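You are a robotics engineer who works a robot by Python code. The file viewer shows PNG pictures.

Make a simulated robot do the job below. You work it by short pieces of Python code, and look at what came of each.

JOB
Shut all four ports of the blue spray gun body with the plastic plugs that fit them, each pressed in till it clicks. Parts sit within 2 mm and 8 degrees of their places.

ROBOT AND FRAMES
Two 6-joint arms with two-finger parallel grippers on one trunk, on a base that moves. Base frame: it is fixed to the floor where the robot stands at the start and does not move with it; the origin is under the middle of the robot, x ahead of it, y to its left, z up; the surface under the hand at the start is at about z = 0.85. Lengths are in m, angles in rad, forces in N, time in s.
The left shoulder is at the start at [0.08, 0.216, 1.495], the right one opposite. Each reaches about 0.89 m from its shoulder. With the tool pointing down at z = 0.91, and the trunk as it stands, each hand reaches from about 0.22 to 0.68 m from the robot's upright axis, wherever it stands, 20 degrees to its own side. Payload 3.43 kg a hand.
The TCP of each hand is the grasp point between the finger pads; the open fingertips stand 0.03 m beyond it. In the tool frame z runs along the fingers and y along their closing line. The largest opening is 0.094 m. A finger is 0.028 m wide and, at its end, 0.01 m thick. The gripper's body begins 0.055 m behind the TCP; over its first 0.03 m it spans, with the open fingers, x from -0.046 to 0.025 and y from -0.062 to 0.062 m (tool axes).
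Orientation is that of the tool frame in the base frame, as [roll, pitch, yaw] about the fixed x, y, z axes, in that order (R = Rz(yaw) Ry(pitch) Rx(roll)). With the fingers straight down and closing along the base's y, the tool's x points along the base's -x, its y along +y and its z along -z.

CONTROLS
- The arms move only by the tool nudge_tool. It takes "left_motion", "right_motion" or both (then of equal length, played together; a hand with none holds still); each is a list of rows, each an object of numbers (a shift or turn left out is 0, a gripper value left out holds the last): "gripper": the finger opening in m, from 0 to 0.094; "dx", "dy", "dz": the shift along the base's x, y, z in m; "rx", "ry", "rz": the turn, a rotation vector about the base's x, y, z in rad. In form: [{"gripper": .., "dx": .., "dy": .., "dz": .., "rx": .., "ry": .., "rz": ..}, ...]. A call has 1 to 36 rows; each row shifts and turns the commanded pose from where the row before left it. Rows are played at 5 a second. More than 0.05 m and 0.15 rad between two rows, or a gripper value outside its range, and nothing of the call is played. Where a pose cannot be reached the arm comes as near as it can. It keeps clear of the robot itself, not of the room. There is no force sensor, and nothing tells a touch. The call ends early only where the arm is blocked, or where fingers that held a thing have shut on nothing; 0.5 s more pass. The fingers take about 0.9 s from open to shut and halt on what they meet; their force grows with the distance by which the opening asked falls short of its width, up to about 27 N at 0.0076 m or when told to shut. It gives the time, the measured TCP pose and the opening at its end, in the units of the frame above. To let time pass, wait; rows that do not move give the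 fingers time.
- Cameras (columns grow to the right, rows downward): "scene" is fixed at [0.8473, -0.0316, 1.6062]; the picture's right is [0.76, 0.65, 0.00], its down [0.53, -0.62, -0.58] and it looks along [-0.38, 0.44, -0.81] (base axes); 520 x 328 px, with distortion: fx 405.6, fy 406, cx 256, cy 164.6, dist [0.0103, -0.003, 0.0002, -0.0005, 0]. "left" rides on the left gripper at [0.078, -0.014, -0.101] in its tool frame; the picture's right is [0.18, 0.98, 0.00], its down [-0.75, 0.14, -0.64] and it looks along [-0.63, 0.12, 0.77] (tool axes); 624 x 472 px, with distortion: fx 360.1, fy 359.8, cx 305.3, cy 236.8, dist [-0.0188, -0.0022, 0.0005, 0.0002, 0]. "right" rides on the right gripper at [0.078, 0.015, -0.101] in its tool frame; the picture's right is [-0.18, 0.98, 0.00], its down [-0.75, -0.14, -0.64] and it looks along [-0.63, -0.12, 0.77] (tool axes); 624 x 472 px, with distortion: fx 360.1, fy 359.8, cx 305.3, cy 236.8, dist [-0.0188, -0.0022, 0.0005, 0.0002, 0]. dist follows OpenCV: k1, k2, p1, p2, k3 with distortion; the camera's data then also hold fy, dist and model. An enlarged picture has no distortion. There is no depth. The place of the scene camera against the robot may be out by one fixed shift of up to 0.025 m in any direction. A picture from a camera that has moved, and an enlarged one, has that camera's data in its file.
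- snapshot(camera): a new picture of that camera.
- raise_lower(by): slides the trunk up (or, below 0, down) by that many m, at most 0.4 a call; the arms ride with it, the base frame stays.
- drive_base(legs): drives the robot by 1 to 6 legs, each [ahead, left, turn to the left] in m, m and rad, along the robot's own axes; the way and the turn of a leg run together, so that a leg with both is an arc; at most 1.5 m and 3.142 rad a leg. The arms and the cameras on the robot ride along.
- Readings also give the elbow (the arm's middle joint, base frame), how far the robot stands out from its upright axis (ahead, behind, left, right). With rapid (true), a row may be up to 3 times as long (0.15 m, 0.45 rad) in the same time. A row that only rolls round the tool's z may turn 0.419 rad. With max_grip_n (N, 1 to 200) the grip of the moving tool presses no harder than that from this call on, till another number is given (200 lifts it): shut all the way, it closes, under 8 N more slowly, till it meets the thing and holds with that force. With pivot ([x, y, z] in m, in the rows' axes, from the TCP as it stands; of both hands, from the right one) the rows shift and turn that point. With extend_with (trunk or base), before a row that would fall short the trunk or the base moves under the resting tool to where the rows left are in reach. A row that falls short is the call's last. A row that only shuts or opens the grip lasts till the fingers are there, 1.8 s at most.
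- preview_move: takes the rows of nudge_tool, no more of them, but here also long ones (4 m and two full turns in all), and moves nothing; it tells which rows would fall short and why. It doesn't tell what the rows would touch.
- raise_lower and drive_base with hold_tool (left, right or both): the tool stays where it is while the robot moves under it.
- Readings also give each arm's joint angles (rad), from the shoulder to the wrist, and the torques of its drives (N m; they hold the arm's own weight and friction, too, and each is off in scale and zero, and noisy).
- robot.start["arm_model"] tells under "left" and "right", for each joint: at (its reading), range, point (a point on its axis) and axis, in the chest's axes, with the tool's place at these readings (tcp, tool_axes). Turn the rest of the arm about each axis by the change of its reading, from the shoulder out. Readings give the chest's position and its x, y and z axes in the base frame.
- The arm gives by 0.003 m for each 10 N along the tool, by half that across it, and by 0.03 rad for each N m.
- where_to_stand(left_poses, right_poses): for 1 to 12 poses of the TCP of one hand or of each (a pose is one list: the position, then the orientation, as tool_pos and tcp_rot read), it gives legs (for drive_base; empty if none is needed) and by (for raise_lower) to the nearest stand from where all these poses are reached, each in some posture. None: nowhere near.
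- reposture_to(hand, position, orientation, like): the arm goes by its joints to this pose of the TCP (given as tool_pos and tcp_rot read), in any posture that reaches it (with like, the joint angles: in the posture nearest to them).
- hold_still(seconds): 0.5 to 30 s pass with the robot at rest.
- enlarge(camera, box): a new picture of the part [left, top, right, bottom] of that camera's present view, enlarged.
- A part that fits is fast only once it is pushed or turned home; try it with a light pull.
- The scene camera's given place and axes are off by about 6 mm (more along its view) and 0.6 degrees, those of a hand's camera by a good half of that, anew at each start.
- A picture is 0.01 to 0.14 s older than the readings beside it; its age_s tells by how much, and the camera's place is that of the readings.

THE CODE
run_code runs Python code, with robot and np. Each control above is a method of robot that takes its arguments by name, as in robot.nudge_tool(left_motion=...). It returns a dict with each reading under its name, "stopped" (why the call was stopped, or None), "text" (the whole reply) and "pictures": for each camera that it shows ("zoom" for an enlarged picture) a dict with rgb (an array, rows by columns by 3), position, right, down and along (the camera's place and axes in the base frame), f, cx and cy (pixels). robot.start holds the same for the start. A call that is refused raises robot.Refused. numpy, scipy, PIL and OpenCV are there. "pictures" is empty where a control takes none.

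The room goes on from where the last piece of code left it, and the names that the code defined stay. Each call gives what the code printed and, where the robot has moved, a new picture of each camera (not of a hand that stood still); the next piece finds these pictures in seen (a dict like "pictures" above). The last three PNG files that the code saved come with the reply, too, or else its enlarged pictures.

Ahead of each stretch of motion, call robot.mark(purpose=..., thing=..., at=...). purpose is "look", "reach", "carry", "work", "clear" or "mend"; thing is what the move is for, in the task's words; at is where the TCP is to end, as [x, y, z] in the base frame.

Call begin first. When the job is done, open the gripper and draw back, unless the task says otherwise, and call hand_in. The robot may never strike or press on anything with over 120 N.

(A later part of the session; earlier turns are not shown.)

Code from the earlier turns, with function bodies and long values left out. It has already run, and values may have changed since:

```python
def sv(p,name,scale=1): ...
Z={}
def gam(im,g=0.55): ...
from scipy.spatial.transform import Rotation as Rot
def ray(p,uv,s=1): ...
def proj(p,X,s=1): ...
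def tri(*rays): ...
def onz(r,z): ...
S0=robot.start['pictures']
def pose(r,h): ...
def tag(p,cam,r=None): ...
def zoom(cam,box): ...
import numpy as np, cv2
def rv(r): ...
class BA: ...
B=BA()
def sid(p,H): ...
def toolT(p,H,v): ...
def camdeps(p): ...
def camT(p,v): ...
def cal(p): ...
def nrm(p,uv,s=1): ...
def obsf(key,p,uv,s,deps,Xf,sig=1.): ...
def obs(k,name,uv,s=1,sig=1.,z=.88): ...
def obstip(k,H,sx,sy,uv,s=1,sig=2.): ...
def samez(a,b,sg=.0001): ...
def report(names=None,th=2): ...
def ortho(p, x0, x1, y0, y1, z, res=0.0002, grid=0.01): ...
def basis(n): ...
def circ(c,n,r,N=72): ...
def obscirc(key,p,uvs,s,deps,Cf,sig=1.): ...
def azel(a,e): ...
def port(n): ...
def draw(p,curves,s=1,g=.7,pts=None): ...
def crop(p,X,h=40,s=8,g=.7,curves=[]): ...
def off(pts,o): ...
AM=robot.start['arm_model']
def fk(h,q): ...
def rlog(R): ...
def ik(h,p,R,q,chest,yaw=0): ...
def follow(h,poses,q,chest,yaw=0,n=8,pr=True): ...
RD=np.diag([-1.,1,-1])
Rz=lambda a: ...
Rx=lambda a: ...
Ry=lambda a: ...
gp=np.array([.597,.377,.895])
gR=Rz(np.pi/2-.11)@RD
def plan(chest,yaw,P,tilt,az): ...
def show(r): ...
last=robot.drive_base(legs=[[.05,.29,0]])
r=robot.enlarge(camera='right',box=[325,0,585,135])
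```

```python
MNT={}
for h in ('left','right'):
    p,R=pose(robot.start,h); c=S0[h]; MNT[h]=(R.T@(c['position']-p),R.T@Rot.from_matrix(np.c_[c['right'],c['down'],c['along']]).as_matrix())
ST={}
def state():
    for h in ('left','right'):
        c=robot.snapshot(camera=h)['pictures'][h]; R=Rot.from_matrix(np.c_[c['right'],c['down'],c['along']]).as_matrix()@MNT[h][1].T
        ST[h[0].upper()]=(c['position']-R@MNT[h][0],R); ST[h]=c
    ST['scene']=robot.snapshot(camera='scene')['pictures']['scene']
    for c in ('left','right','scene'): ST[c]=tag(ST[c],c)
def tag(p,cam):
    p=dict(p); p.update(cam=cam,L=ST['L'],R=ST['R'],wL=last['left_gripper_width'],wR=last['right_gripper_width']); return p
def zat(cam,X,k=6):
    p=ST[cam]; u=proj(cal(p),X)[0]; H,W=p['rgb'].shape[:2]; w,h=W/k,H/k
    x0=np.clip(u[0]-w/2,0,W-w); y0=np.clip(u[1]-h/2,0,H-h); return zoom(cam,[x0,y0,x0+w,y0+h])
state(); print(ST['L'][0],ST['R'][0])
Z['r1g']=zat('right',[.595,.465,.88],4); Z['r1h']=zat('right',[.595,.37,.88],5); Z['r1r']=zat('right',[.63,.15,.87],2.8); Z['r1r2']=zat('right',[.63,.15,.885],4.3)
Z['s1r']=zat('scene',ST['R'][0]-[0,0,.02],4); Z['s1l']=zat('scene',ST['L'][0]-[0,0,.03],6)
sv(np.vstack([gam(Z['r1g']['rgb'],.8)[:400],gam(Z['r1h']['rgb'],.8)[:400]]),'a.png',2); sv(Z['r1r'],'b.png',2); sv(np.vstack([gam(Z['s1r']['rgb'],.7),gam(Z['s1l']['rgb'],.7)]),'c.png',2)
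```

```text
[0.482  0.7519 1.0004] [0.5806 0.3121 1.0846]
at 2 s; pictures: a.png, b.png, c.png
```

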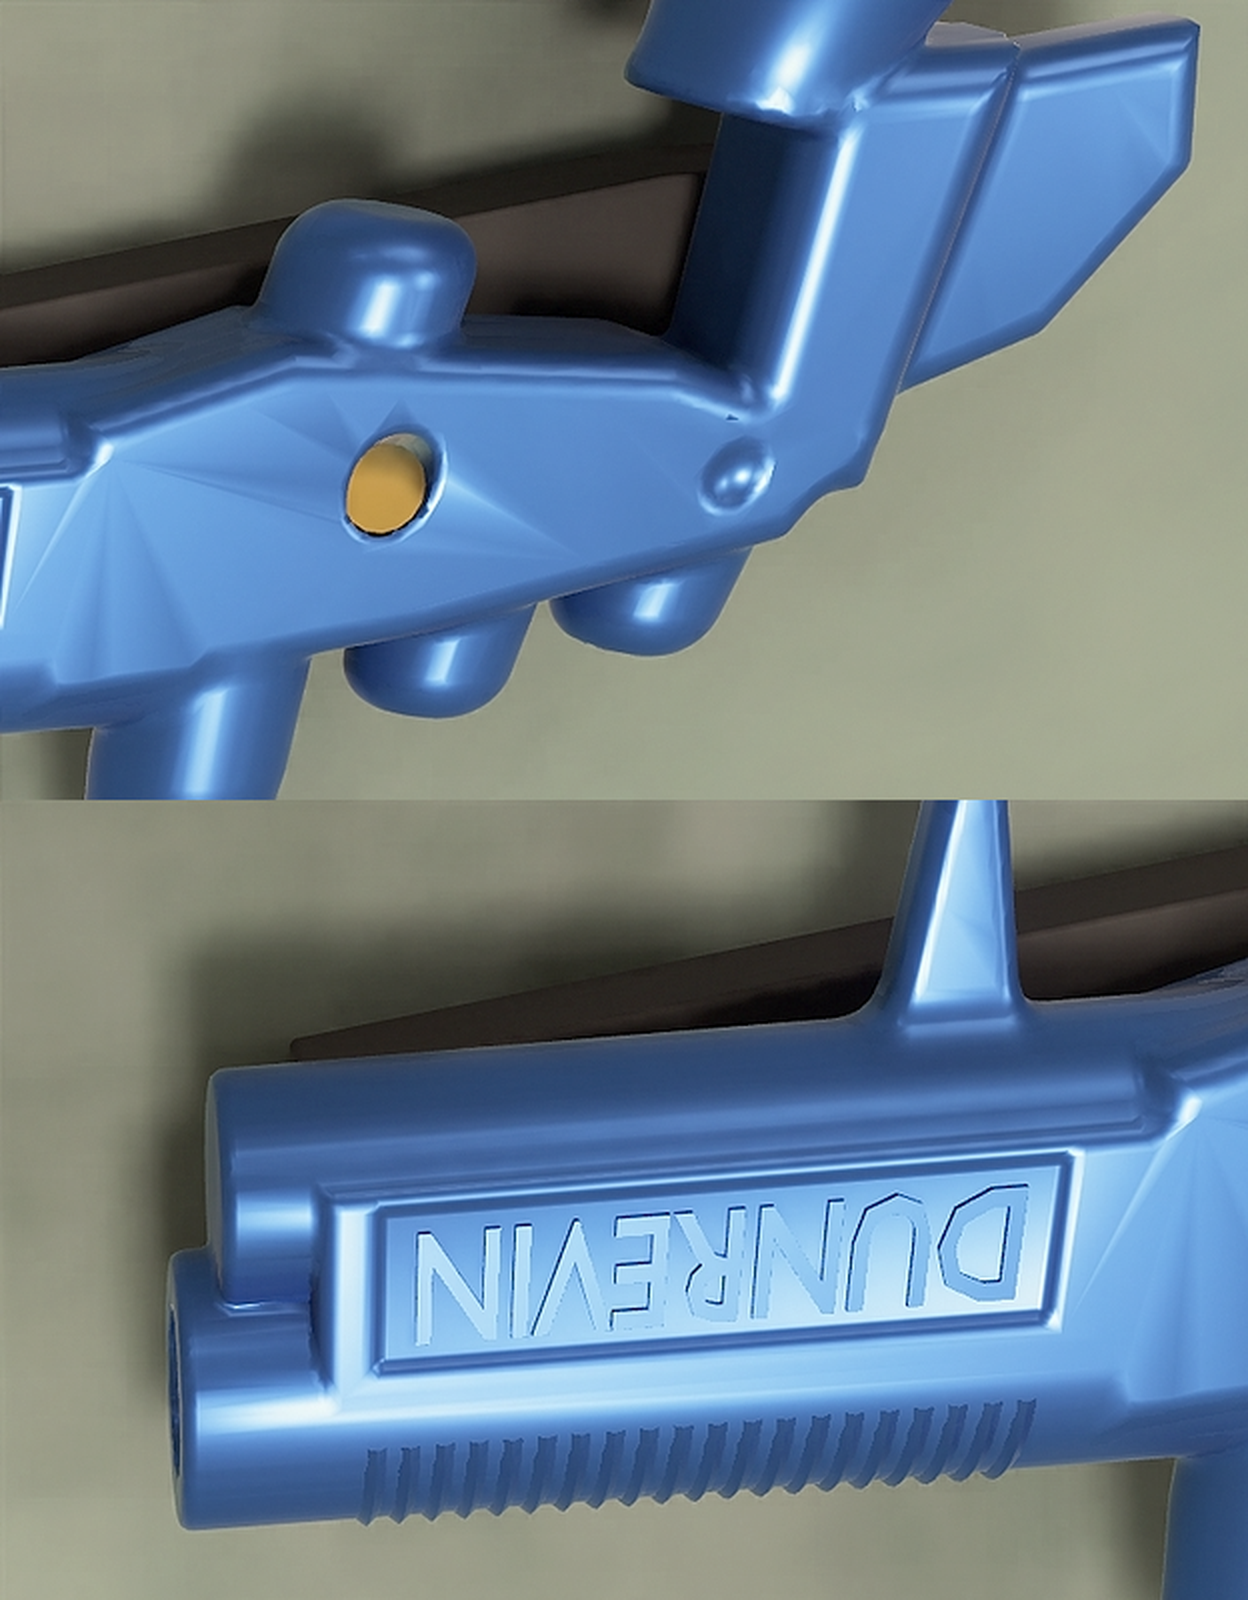

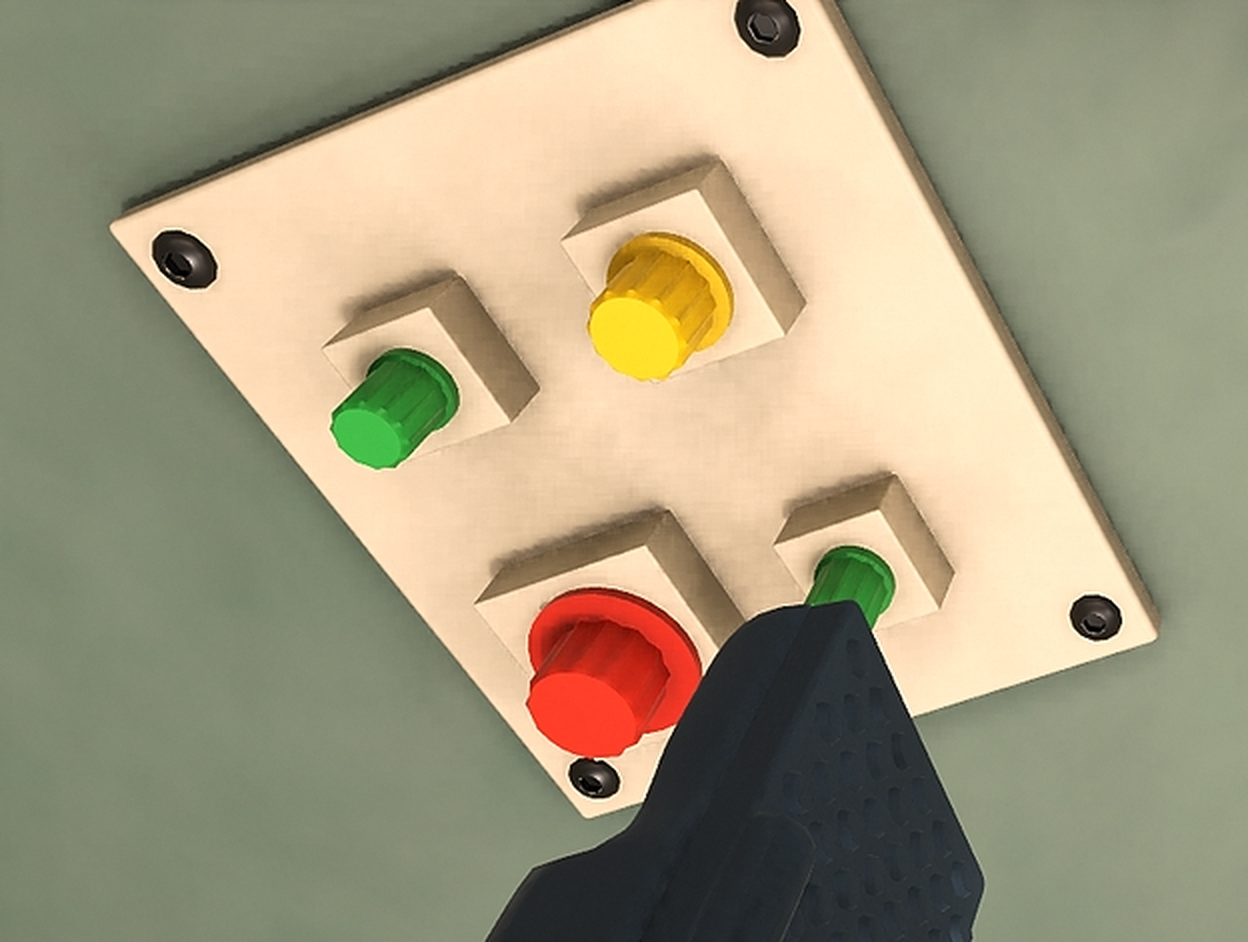

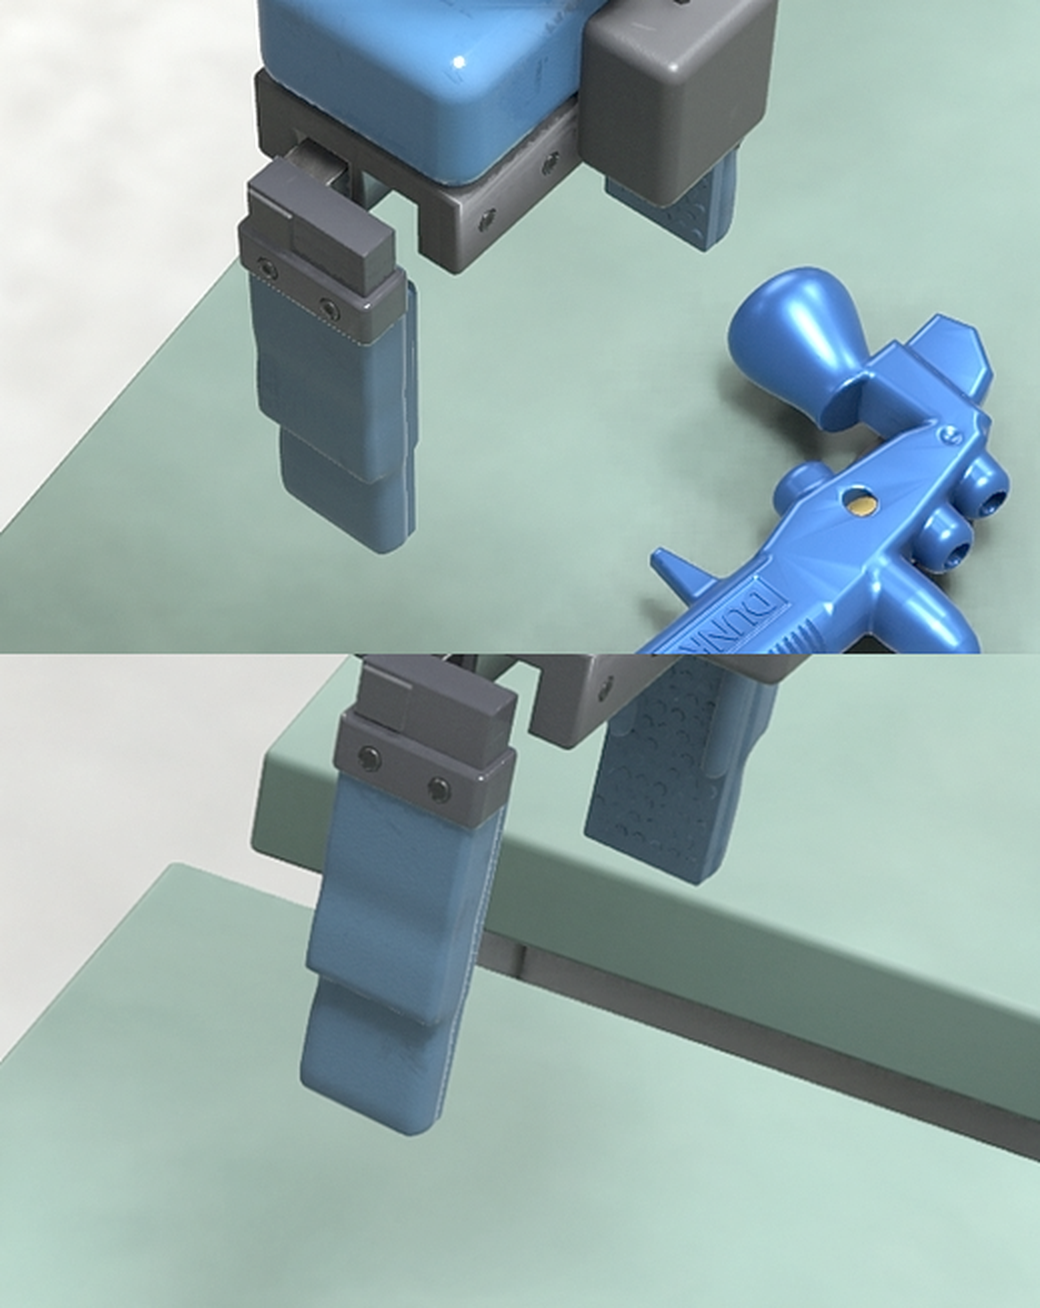

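```python
obstip('s1r','R',-1,1,(707,252),2,1);obstip('s1r','R',-1,-1,(415,530),2,1)
obstip('s1l','L',-1,1,(698,886-654),2,1);obstip('s1l','L',1,1,(584,834-654),2,1);obstip('s1l','L',-1,-1,(442,1114-654),2,1)
for n,b in dict(sc1=(763,28),sc2=(1094,623),sc3=(591,782),sc4=(179,264),Ytop=(634,336),yb1=(561,241),gb1=(323,347),rb1=(475,602),g2b1=(774,545)).items(): obs('r1r',n,b,2,.8)
obs('r1g','dimple',(735,476),2,2);obs('r1g','fin',(1197,34),2,4);obs('r1h','lab1',(1079,1152-800),2,2);obs('r1h','lab2',(1060,1330-800),2,2)
obs('r1h','Dc',(1028,1186-800),2,1);obs('L2','Dc',(542,683),2,1);obs('gun','Dc',(736,566),3,1)
obs('r1h','Nc',(417,1235-800),2,1);obs('gun','Nc',(527,721),3,1)
obs('r1h','lab3',(374,1204-800),2,2);obs('gun','lab3',(507,722),3,1.2);obs('r1h','lab4',(366,1377-800),2,2);obs('gun','lab4',(557,771),3,1.2)
obs('r1g','brass',(386,486),2,2);obs('L1','brass',(171,739),2,2);obs('gun','brass',(896,436),3,1)
obs('r1r','G1top',(367,436),2,.8);obs('rack2','G1top',(333,363),2.5,.6);obs('r1r','Rtop',(583,714),2,.8);obs('rack2','Rtop',(665,573),2.5,.6)
obs('rack2','G2top',(861,275),2.5,.6);samez('G1top','G2top')
obs('r1r','g2b2',(876,507),2,.8);obs('rackR0','g2b2',(881,601),2,.8)
obs('r1r','g2b3',(940,607),2,.8);obs('rack2','g2b3',(962,306),2.5,.8)
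B.solve();report()
print('strip',onz(ray(cal(Z['r1h']),(291,1040-800),2),.85),onz(ray(cal(Z['r1g']),(700,142),2),.85),onz(ray(cal(Z['gB']),(1455-800+1184,603+1200),8),.85))
for z in (.85,.855,.86,.863): print(z,onz(ray(cal(Z['L2']),(250,211),2),z),onz(ray(cal(Z['L2']),(1240,345),2),z),'top',onz(ray(cal(Z['L2']),(200,325),2),z),onz(ray(cal(Z['L2']),(1240,460),2),z),onz(ray(cal(Z['r1g']),(460,222),2),z))
Z['r1all']=zoom('right',[325,0,585,135])
sv(ortho(Z['r1all'],.53,.67,.32,.54,.876),'a.png');sv(ortho(Z['rack'],.58,.70,.09,.22,.8715,.00015),'b.png')
```

```text
scene [ 0.001   0.0085  0.0229 -0.0022 -0.0092  0.0063] sd mm [1.5 1.6 1.3 1.9 2.  1.6]
left [ 0.0022  0.0006 -0.0025  0.0089  0.0073 -0.0008] sd mm [0.6 0.6 0.7 3.  3.2 2. ]
right [-0.0015 -0.0024  0.0026 -0.0045 -0.0004  0.0027] sd mm [0.3 0.6 0.6 2.4 1.5 1.2]
tip [0.0136 0.0006 0.0298] sd mm [0.1 0.1 0.7]
dimple [0.6039 0.4745 0.8851] sd mm [0.5 0.6 1.1]
spur [0.5639 0.3983 0.8777] sd mm [0.6 0.6 1.1]
fin [0.5743 0.5121 0.8791] sd mm [0.6 0.7 1.1]
lab1 [0.5917 0.4038 0.8852] sd mm [0.5 0.5 1.1]
lab2 [0.6046 0.4025 0.8851] sd mm [0.5 0.5 1.1]
Ytop [0.6002 0.171  0.8907] sd mm [0.5 0.4 0.9]
yb1 [0.5899 0.1567 0.8711] sd mm [0.5 0.4 0.9]
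yb2 [0.6148 0.1607 0.871 ] sd mm [0.5 0.4 0.9]
gb1 [0.5989 0.1097 0.8712] sd mm [0.5 0.4 0.9]
gb2 [0.6199 0.1129 0.8712] sd mm [0.5 0.4 0.9]
sc1 [0.5681 0.1975 0.8604] sd mm [0.5 0.4 1. ]
sc2 [0.6786 0.2142 0.8604] sd mm [0.6 0.4 1. ]
sc3 [0.6951 0.1034 0.8604] sd mm [0.6 0.5 1. ]
sc4 [0.5846 0.0868 0.8604] sd mm [0.5 0.5 1. ]
rb1 [0.6481 0.1093 0.871 ] sd mm [0.6 0.5 1. ]
g2b1 [0.647  0.1672 0.8712] sd mm [0.5 0.4 0.9]
nose [0.5364 0.4881 0.8742 2.7762 0.0059 0.0122] sd mm [ 1.   0.5  1.4 15.2 14.3  0.2]
inlet [ 0.5994  0.332   0.8742 -1.6911 -0.0014  0.0065] sd mm [ 0.6  0.7  1.5 21.  20.6  0.1]
backA [ 0.6224  0.4704  0.8742 -0.3264  0.0387  0.0047] sd mm [ 0.6  1.   1.5 36.3 30.4  0.2]
backB [ 0.625   0.4499  0.8742 -0.266   0.0483  0.0046] sd mm [ 0.6  1.   1.5 35.2 30.   0.2]
Dc [0.5939 0.4003 0.884 ] sd mm [0.4 0.5 1. ]
Nc [0.5878 0.352  0.886 ] sd mm [0.4 0.4 1.1]
lab3 [0.585  0.349  0.8859] sd mm [0.5 0.5 1.3]
lab4 [0.5977 0.347  0.8864] sd mm [0.5 0.5 1.2]
brass [0.5991 0.4409 0.8837] sd mm [0.5 0.5 1. ]
G1top [0.6077 0.1216 0.8906] sd mm [0.5 0.4 1. ]
Rtop [0.6632 0.1297 0.8904] sd mm [0.5 0.4 1. ]
G2top [0.6558 0.1794 0.8906] sd mm [0.5 0.5 1. ]
g2b2 [0.6433 0.188  0.8716] sd mm [0.6 0.4 1. ]
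g2b3 [0.6647 0.1912 0.8707] sd mm [0.5 0.4 1. ]
strip [0.5804 0.3461 0.85  ] [0.5816 0.4821 0.85  ] [0.6058 0.3436 0.85  ]
0.85 [0.5801 0.3697 0.85  ] [0.5799 0.4496 0.85  ] top [0.5934 0.3651 0.85  ] [0.5928 0.451  0.85  ] [0.5845 0.4585 0.85  ]
0.855 [0.5756 0.3712 0.855 ] [0.5754 0.4496 0.855 ] top [0.5886 0.3668 0.855 ] [0.5881 0.451  0.855 ] [0.5832 0.4565 0.855 ]
0.86 [0.5712 0.3728 0.86  ] [0.5709 0.4495 0.86  ] top [0.5839 0.3684 0.86  ] [0.5834 0.4509 0.86  ] [0.582  0.4545 0.86  ]
0.863 [0.5685 0.3737 0.863 ] [0.5682 0.4495 0.863 ] top [0.581  0.3694 0.863 ] [0.5805 0.4509 0.863 ] [0.5813 0.4533 0.863 ]
at 2 s; pictures: a.png, b.png
```

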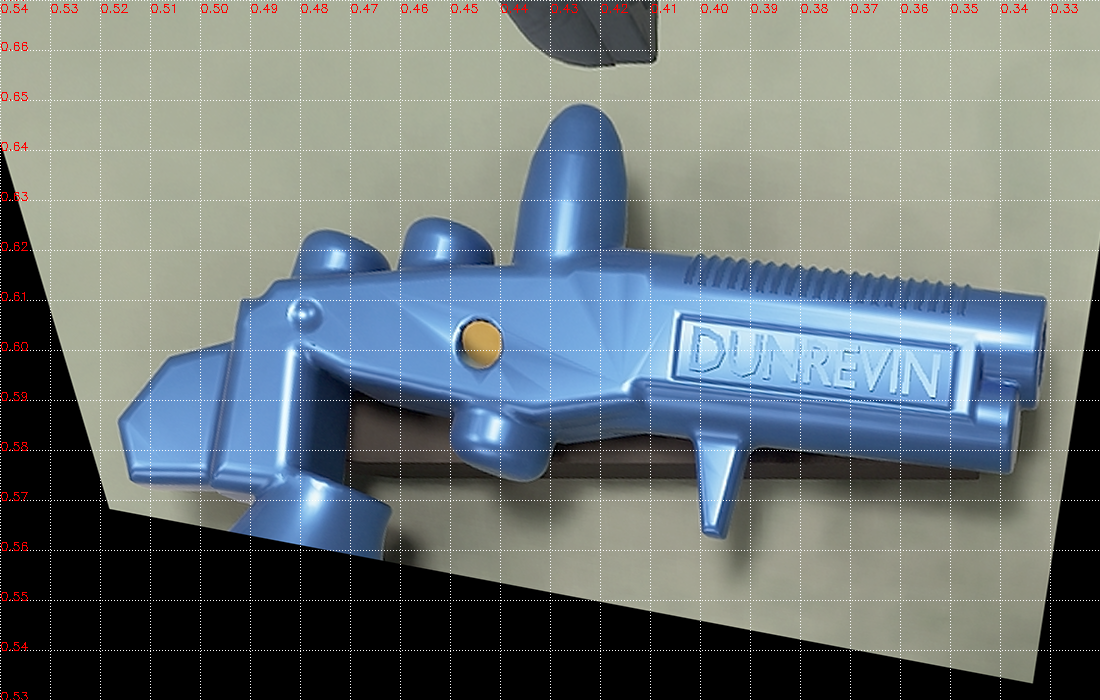

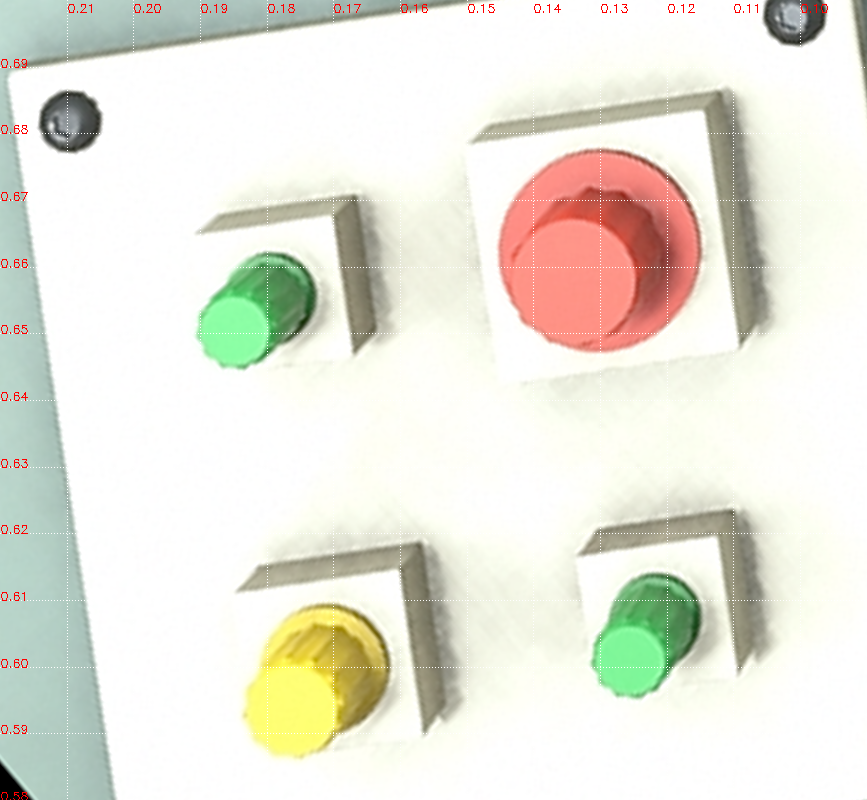

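```python
from scipy.interpolate import PchipInterpolator
from scipy.spatial.transform import Slerp
CMD={'left':[ST['L'][0].copy(),ST['L'][1].copy(),.094],'right':[ST['R'][0].copy(),ST['R'][1].copy(),.094]}
def mkpath(h,wps,v,w):
    P=[CMD[h][0]];Rs=[CMD[h][1]];W=[CMD[h][2]];T=[0]
    for p,R,g in wps:
        p=P[-1] if p is None else np.array(p,float); R=Rs[-1] if R is None else R; g=W[-1] if g is None else g
        T.append(T[-1]+max(np.linalg.norm(p-P[-1])/v,np.linalg.norm(rlog(R@Rs[-1].T))/w,1e-3));P.append(p);Rs.append(R);W.append(g)
    return np.array(T),np.array(P),Rs,W
def rows(left=None,right=None,v=.028,w=.09,n=None):
    pl={h:mkpath(h,x,v,w) for h,x in (('left',left),('right',right)) if x}
    n=n or int(np.ceil(max(x[0][-1] for x in pl.values())))
    s=np.arange(n+1)/n; s=s*s*(3-2*s); out={};end={}
    for h,(T,P,Rs,W) in pl.items():
        t=np.clip(s*T[-1],0,T[-1]); p=PchipInterpolator(T,P)(t); R=Slerp(T,Rot.from_matrix(np.array(Rs)))(t).as_matrix(); g=np.interp(t,T,W); rr=[]
        for i in range(n):
            d=dict(zip(('dx','dy','dz','rx','ry','rz'),map(float,np.r_[p[i+1]-p[i],rlog(R[i+1]@R[i].T)])))
            if abs(g[i+1]-g[i])>1e-9: d['gripper']=float(g[i+1])
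            rr.append(d)
        out[h+'_motion']=rr; end[h]=[P[-1],Rs[-1],W[-1]]
    return out,end
LOG=[]
def go(left=None,right=None,v=.028,w=.09,n=None,**kw):
    global last
    out,end=rows(left,right,v,w,n); last=robot.nudge_tool(**out,**kw); CMD.update(end); state(); show(last)
    for h in ('left','right'):
        H=h[0].upper(); print(h,'now',ST[H][0],'meas-cmd mm',np.round((ST[H][0]-CMD[h][0])*1000,1),'mrad',np.round(rlog(ST[H][1]@CMD[h][1].T)*1000,1))
    LOG.append(dict(r={k:x for k,x in last.items() if k!='pictures'},cmd={h:list(CMD[h]) for h in CMD},L=ST['L'],R=ST['R']))
def pre(left=None,right=None,**kw):
    out,_=rows(left,right,**kw); print({k:len(x) for k,x in out.items()},robot.preview_move(**out)['text'])
gp=np.array([.5977,.3725,.895]); gR=Rz(np.pi/2-.122)@RD
Lw=[(gp+[0,0,.075],gR,.056)]; Rw=[(np.r_[B.v['G1top'][:2],.945],RD,.028)]
pre(Lw,Rw)
robot.mark(purpose='reach',thing='blue spray gun body',at=list(map(float,gp)))
go(Lw,Rw)
```

```text
{'left_motion': 17, 'right_motion': 17} every row is in reach
t 6.2 stopped None
left [0.5965 0.3742 0.9709] [-3.139  0.003 -1.692] w 0.0568 
   q [-0.284  0.374  0.     1.326 -0.005 -1.698  1.73 ] tq [-0.03 15.91  0.22  6.66  0.09  0.17  0.02]
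right [0.6096 0.1217 0.9437] [-3.138  0.003 -3.141] w 0.029 
   q [-0.096  0.356  0.     1.274 -0.005 -1.627  0.096] tq [-0.92 13.56 -0.25  7.97 -0.03 -0.22  0.01]
left now [0.5975 0.3744 0.9698] meas-cmd mm [-0.2  1.9 -0.2] mrad [ 1.  -5.2  0.1]
right now [0.609  0.1225 0.9439] meas-cmd mm [ 1.3  0.9 -1.1] mrad [-6.  -1.1  1.3]
at 6 s; pictures: scene, right, left
```

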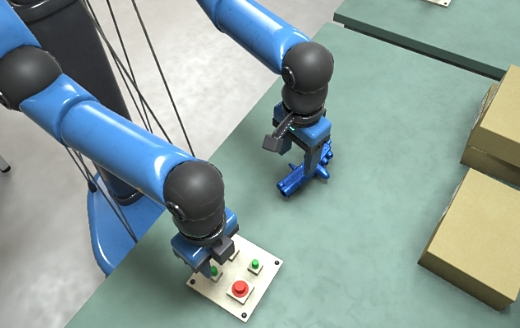

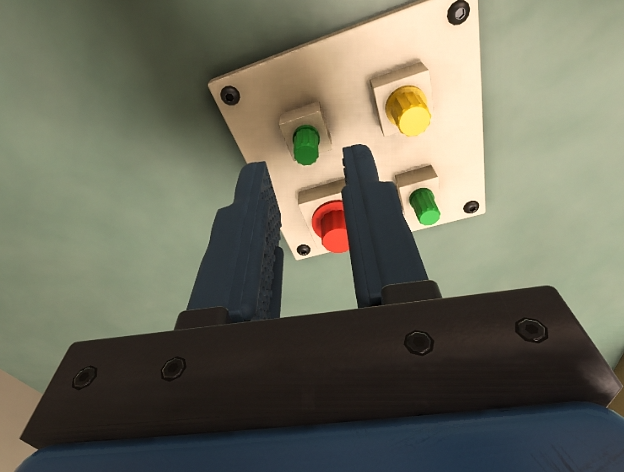

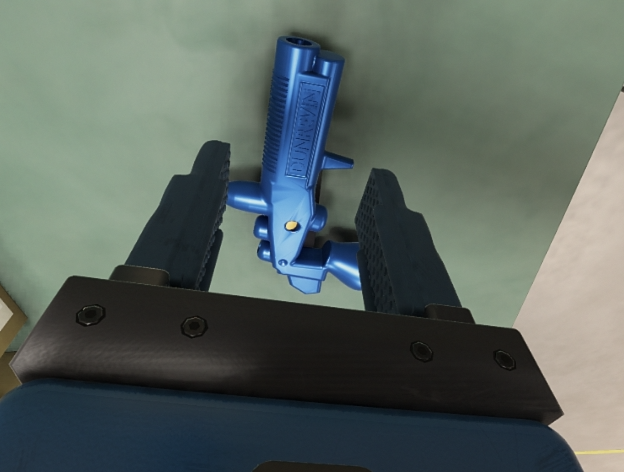

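```python
Z['l2a']=zoom('left',[215,25,385,195]);Z['l2b']=zoom('left',[215,175,385,300]);Z['r2']=zoom('right',[210,0,490,265]);Z['r2g']=zat('right',B.v['G1top']-[0,0,.008],6)
sv(np.vstack([gam(Z['l2a']['rgb'],.7)[:,130:500],gam(Z['l2b']['rgb'],.7)[100:,60:430]]),'a.png',2);sv(Z['r2'],'b.png',2.5);sv(gam(Z['r2g']['rgb'],.7),'c.png',1.5)
```

```text
at 6 s; pictures: a.png, b.png, c.png
```

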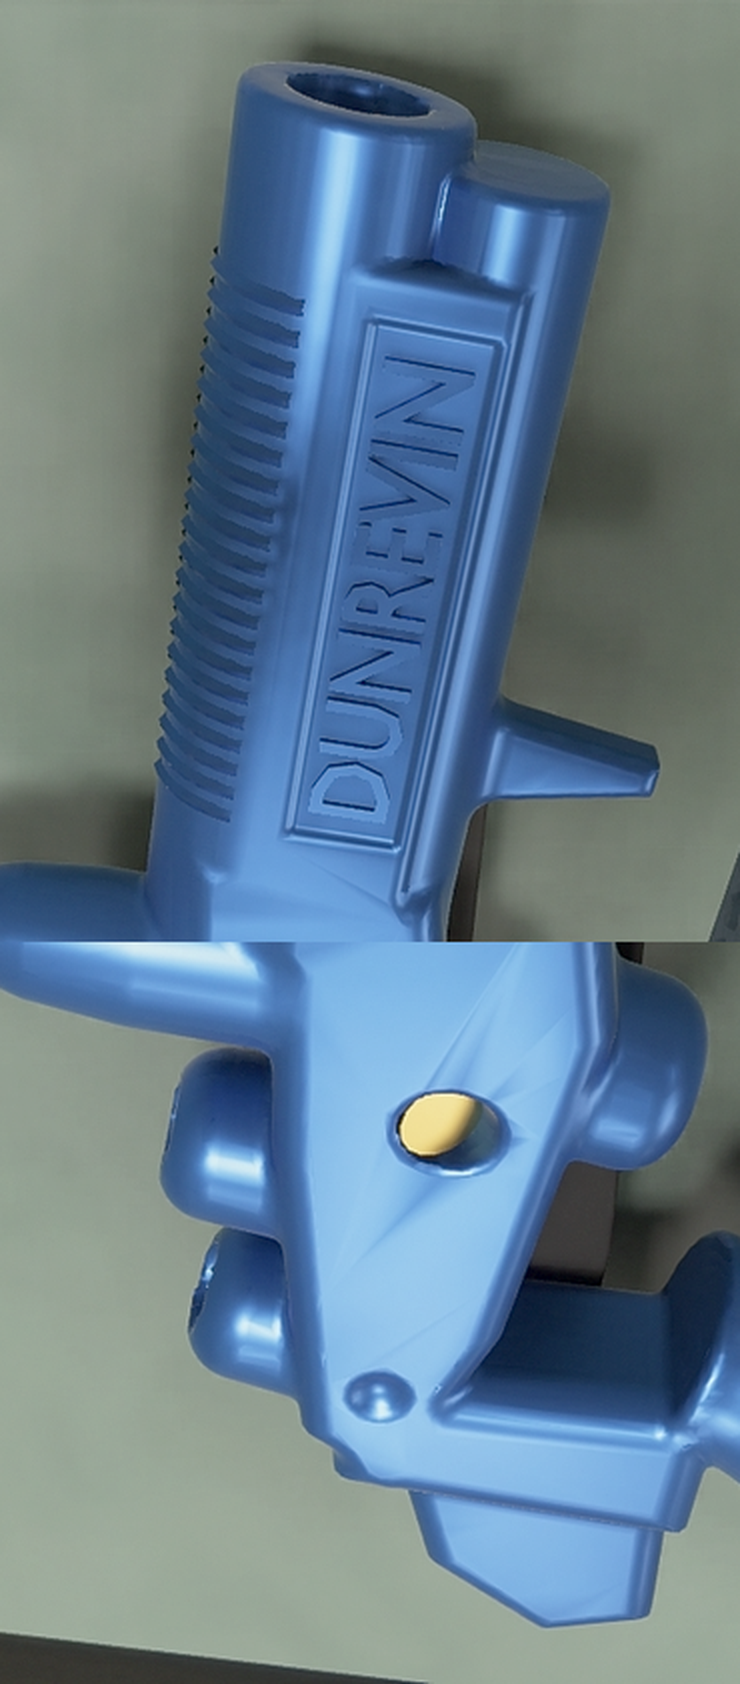

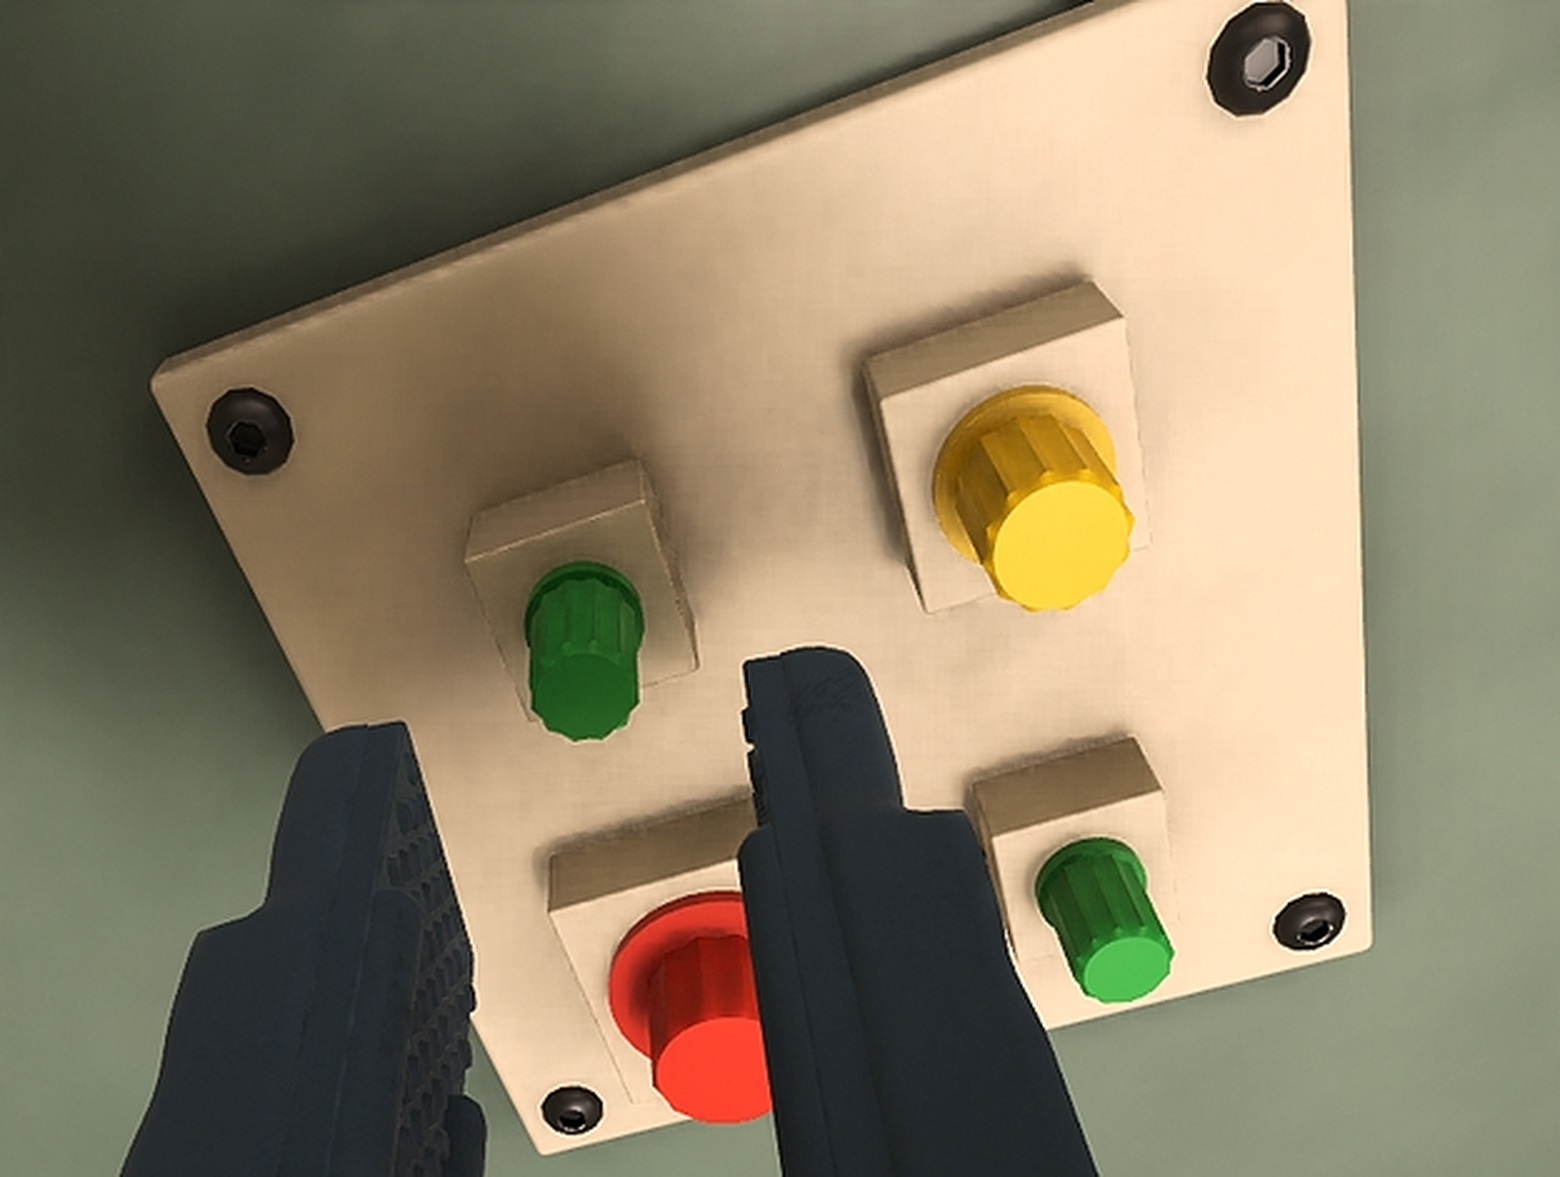

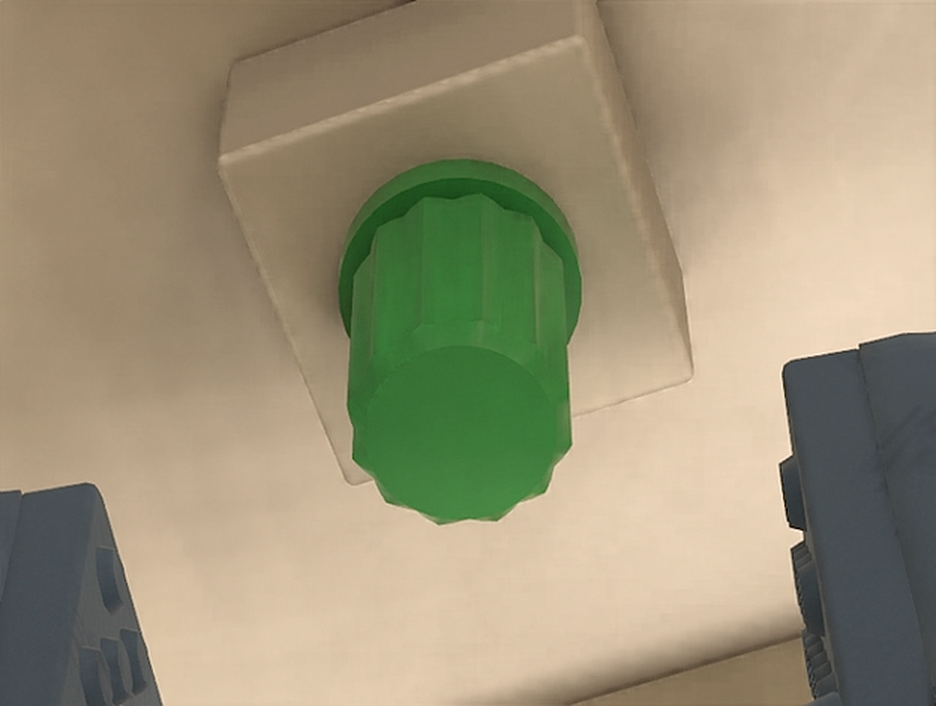

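```python
def sid(p,H): return B.var(H+':%.4f,%.4f,%.4f'%tuple(p[H][0]),np.zeros(6),np.r_[[.0006]*3,[.0012]*3])
for n in B.v:
    if ':' in n: B.sg[n]=np.r_[[.0006]*3,[.0012]*3]
for n,b in dict(sc1=(1268,64),sc2=(1314,931),sc3=(572,1118),sc4=(247,440),Ytop=(1061,545),yb1=(881,399),yb2=(927,613),gb1=(465,563),gb2=(529,722),rb1=(549,911),g2b1=(992,838),g2b2=(1163,789),G2top=(1124,968)).items(): obs('r2',n,b,2.5,.7)
obs('r2g','G1top',(461,433),1.5,1)
obstip('r2g','R',1,1,(782,362),1.5,4);obstip('r2g','R',1,-1,(98,482),1.5,4)
for n,b in dict(lab1=(399,851),lab2=(282,835),lab3=(504,343),lab4=(366,317),Dc=(373,821),Nc=(474,372),spur=(655,783)).items(): obs('l2a',n,(b[0]+260,b[1]),2,2)
obscirc(('l2a','inlet'),Z['l2a'],off([(286,79),(300,71),(340,71),(385,80),(420,94),(435,108),(420,117),(380,116),(335,107),(300,92)],(260,0)),2,['inlet'],port('inlet'),1)
for n,b in dict(dimple=(379,1396),fin=(648,1617)).items(): obs('l2b',n,(b[0]+120,b[1]-942+200),2,2.5)
B.solve();report(['scene','left','right','tip','nose','inlet','backA','backB','lab1','lab2','lab3','lab4','Dc','Nc','dimple','G1top','G2top','Ytop','Rtop','gb1'])
def portcurves(T=lambda X:X,az=None):
    out=[]
    for n,rs in (('nose',[(-.011,.0198),(-.04,.0113)]),('backA',[(-.005,.0085),(-.011,.0085)]),('backB',[(-.005,.0085),(-.010,.0085)]),('inlet',[(0,.0113)])):
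        c,ax,r=port(n)(B.v)
        if az is not None and n!='inlet': ax=azel(az+(np.pi if n=='nose' else 0),0)
        out+=[T(circ(c,ax,r,36))]+[T(circ(c+ax*d,ax,q,36)) for d,q in rs]
    return out
sv(draw(Z['l2b'],portcurves(az=-.33),2),'a.png');sv(draw(Z['gA'],portcurves(az=-.33),3),'b.png');sv(draw(Z['L1'],portcurves(az=-.33),1.5),'c.png')
```

```text
scene [ 0.0007  0.0089  0.0225 -0.0021 -0.0087  0.0053] sd mm [1.6 1.6 1.3 2.  2.  1.4]
left [ 0.0027  0.     -0.003   0.0046  0.0041 -0.0006] sd mm [0.5 0.6 0.7 2.8 3.  1.9]
right [-0.0017 -0.0027  0.0023 -0.0069  0.0009  0.003 ] sd mm [0.3 0.5 0.6 2.1 1.5 1.2]
tip [0.0137 0.0007 0.0298] sd mm [0.1 0.1 0.7]
nose [0.5364 0.4881 0.8744 2.7743 0.0017 0.0122] sd mm [ 0.7  0.5  1.  15.2 14.3  0.1]
inlet [ 0.5999  0.3318  0.8745 -1.6913  0.0205  0.0066] sd mm [ 0.4  0.4  1.  12.2 11.3  0.1]
backA [ 0.6227  0.4703  0.8744 -0.3259  0.0389  0.0047] sd mm [ 0.4  0.8  1.1 36.3 30.4  0.2]
backB [ 0.6254  0.4498  0.8744 -0.2655  0.0486  0.0046] sd mm [ 0.4  0.7  1.1 35.2 29.9  0.2]
lab1 [0.5919 0.4035 0.8853] sd mm [0.4 0.5 1. ]
lab2 [0.6049 0.4023 0.8853] sd mm [0.4 0.5 1. ]
lab3 [0.5855 0.349  0.8858] sd mm [0.4 0.5 1.2]
lab4 [0.5982 0.347  0.8867] sd mm [0.4 0.5 1.2]
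Dc [0.5943 0.4002 0.8841] sd mm [0.4 0.4 0.9]
Nc [0.5882 0.3519 0.886 ] sd mm [0.4 0.4 1.1]
dimple [0.6042 0.4743 0.8852] sd mm [0.4 0.6 1. ]
G1top [0.6084 0.1215 0.8907] sd mm [0.4 0.4 0.9]
G2top [0.6562 0.1791 0.8907] sd mm [0.4 0.4 0.9]
Ytop [0.6007 0.1709 0.8908] sd mm [0.4 0.4 0.9]
Rtop [0.6637 0.1295 0.8906] sd mm [0.5 0.4 1. ]
gb1 [0.5995 0.1095 0.8714] sd mm [0.4 0.4 0.9]
at 6 s; pictures: a.png, b.png, c.png
```

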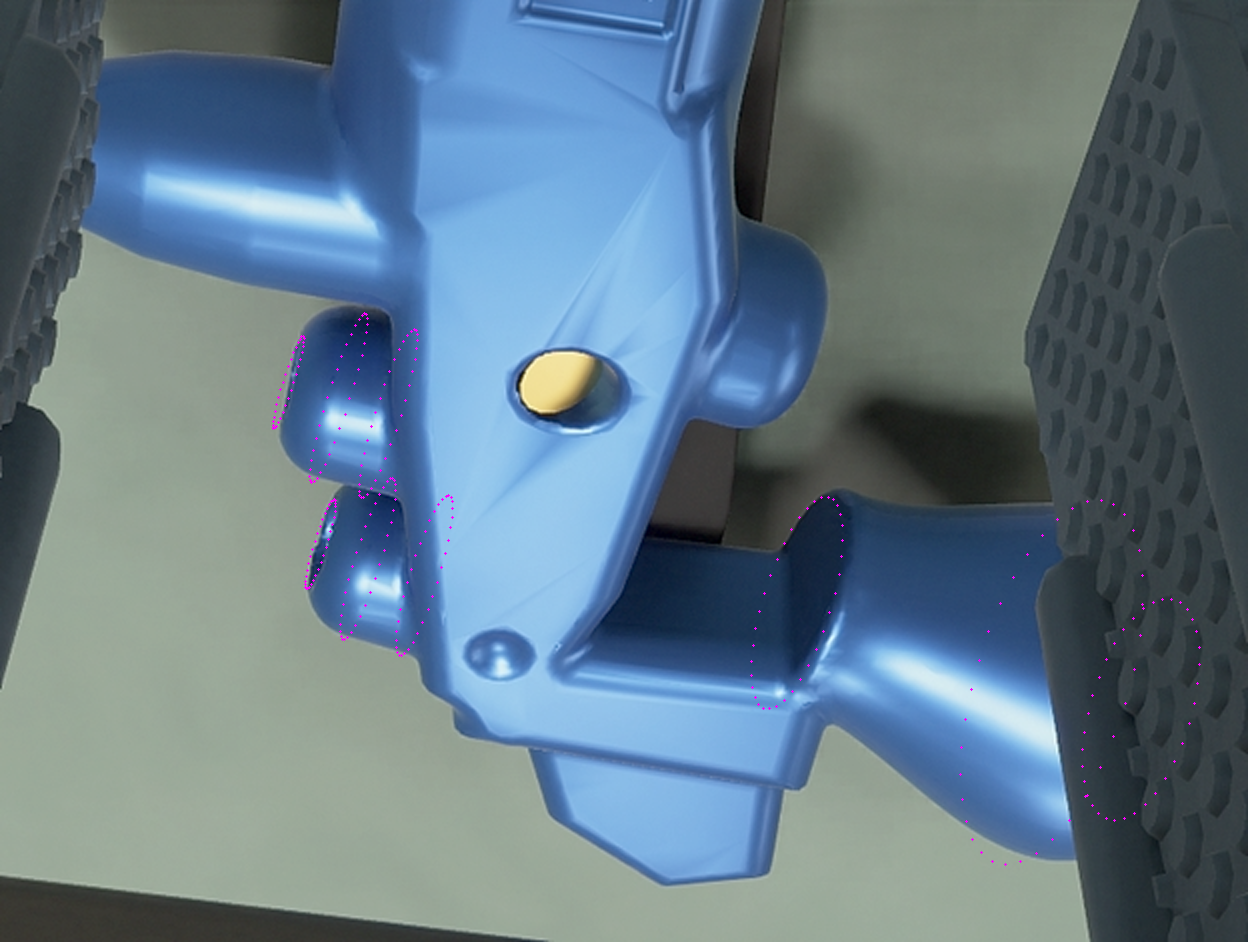

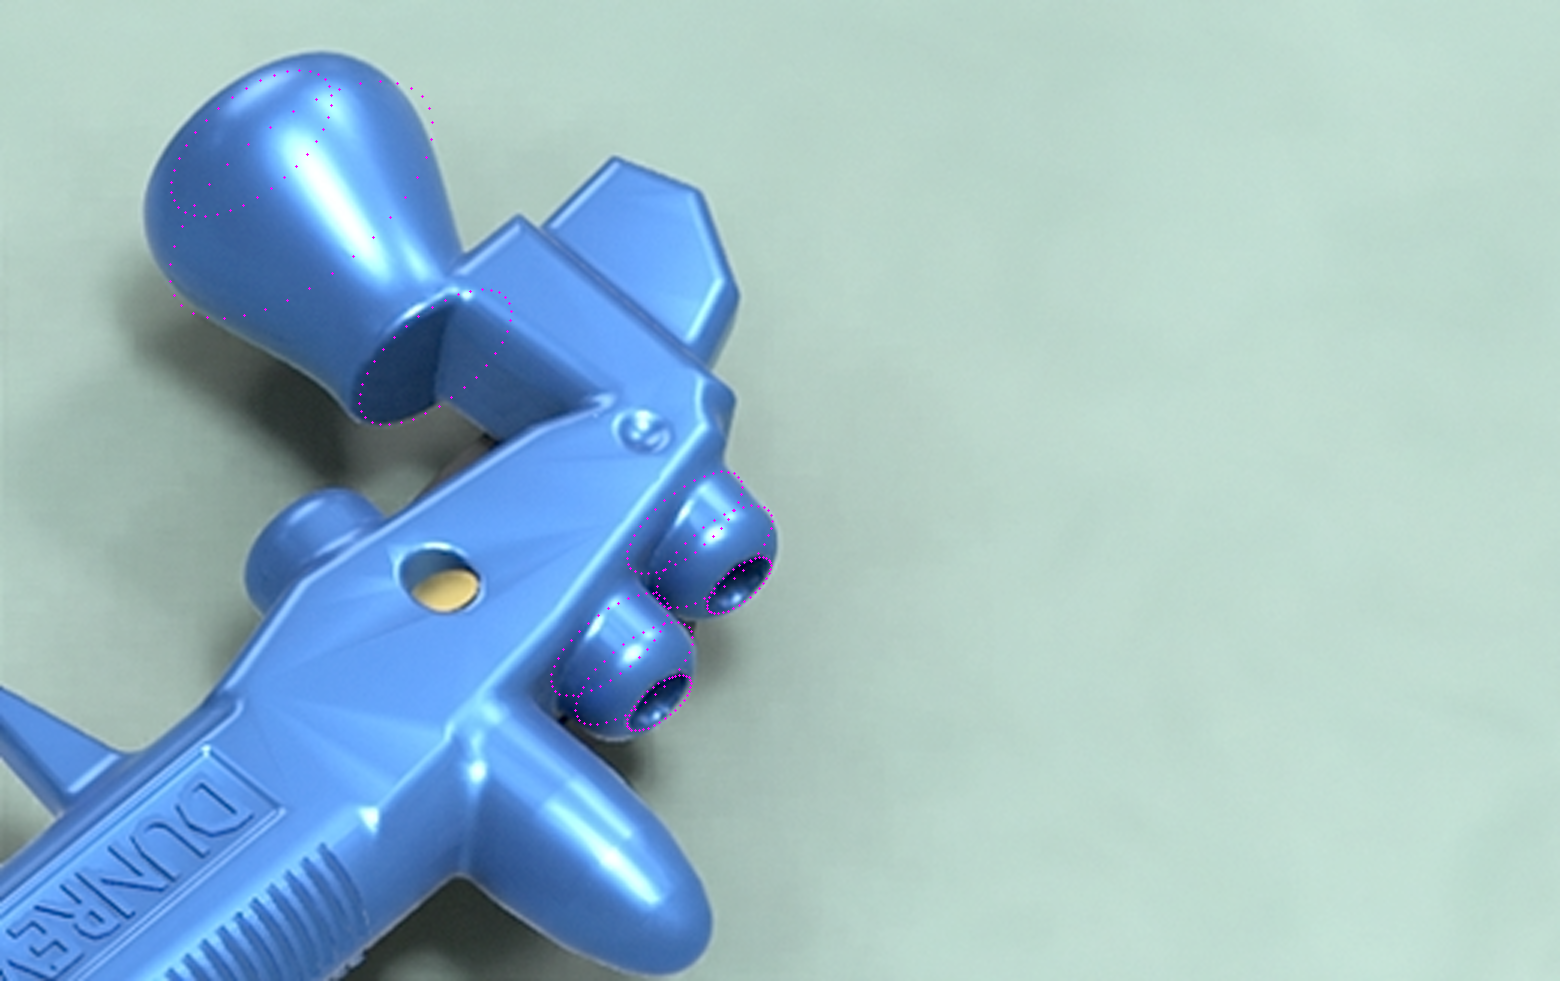

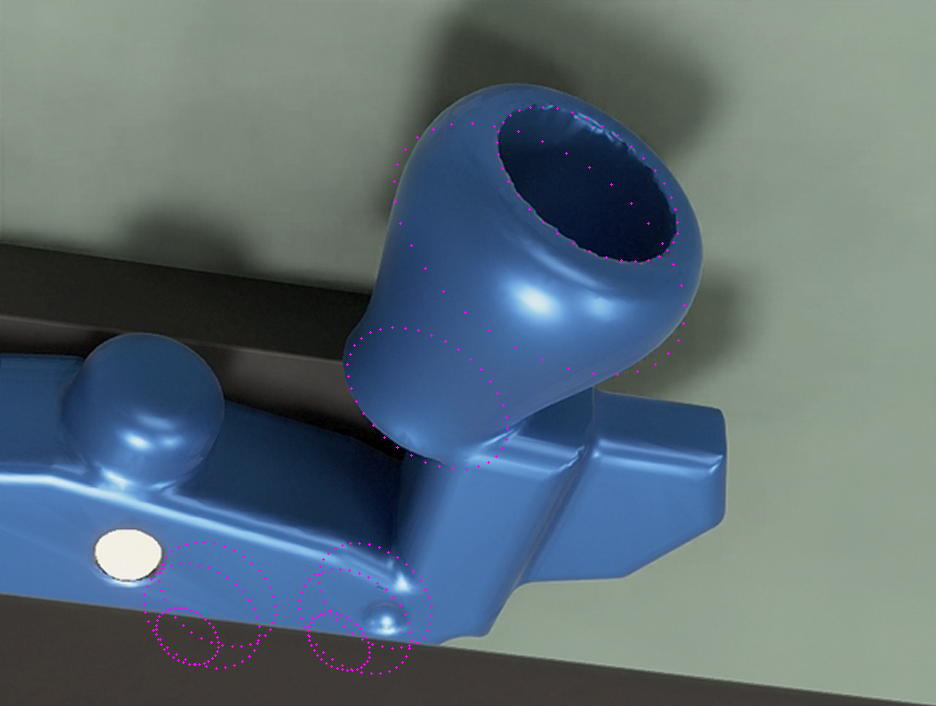

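```python
def est(H): return toolT(ST['scene'],H,B.v)
def aim(h,p,R=None):
    # command that brings the estimated tool pose to (p,R)
    t,Q=est(h[0].upper()); return CMD[h][0]+(p-t),(CMD[h][1] if R is None else R@Q.T@CMD[h][1])
print(est('L')[0],est('R')[0])
gp=np.array([.5980,.3720,.8950]); pG=np.r_[B.v['G1top'][:2]+[.0055,0],.9044]
robot.mark(purpose='reach',thing='blue spray gun body and first green plug',at=list(map(float,gp)))
go([(*aim('left',gp),None)],[(*aim('right',pG),None)],n=7)
Z['l3']=zoom('left',[170,0,460,300]);Z['r3']=zat('right',B.v['G1top']-[0,0,.008],3.5)
sv(gam(Z['l3']['rgb'],.7),'a.png',2);sv(gam(Z['r3']['rgb'],.7),'b.png',1.5)
```

```text
[0.5974 0.3741 0.9701] [0.609  0.1229 0.9445]
t 8.0 stopped None
left [0.5974 0.3728 0.8942] [-3.139  0.003 -1.694] w 0.0568 
   q [-0.284  0.407  0.     1.035 -0.003 -1.44   1.731] tq [-0.04 16.4   0.05  6.65  0.    0.19  0.04]
right [0.6139 0.1223 0.9056] [-3.138  0.002 -3.141] w 0.029 
   q [-0.093  0.389  0.     1.1   -0.005 -1.485  0.093] tq [-0.64 13.8  -0.36  7.79 -0.01 -0.16 -0.01]
left now [0.5984 0.3733 0.8949] meas-cmd mm [ 0.1  2.9 -0.1] mrad [ 1.5 -4.5  1. ]
right now [0.6136 0.1223 0.9056] meas-cmd mm [0.9 2.2 0.7] mrad [-4.9 -0.4  1.3]
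at 8 s; pictures: scene, right, left, a.png, b.png
```

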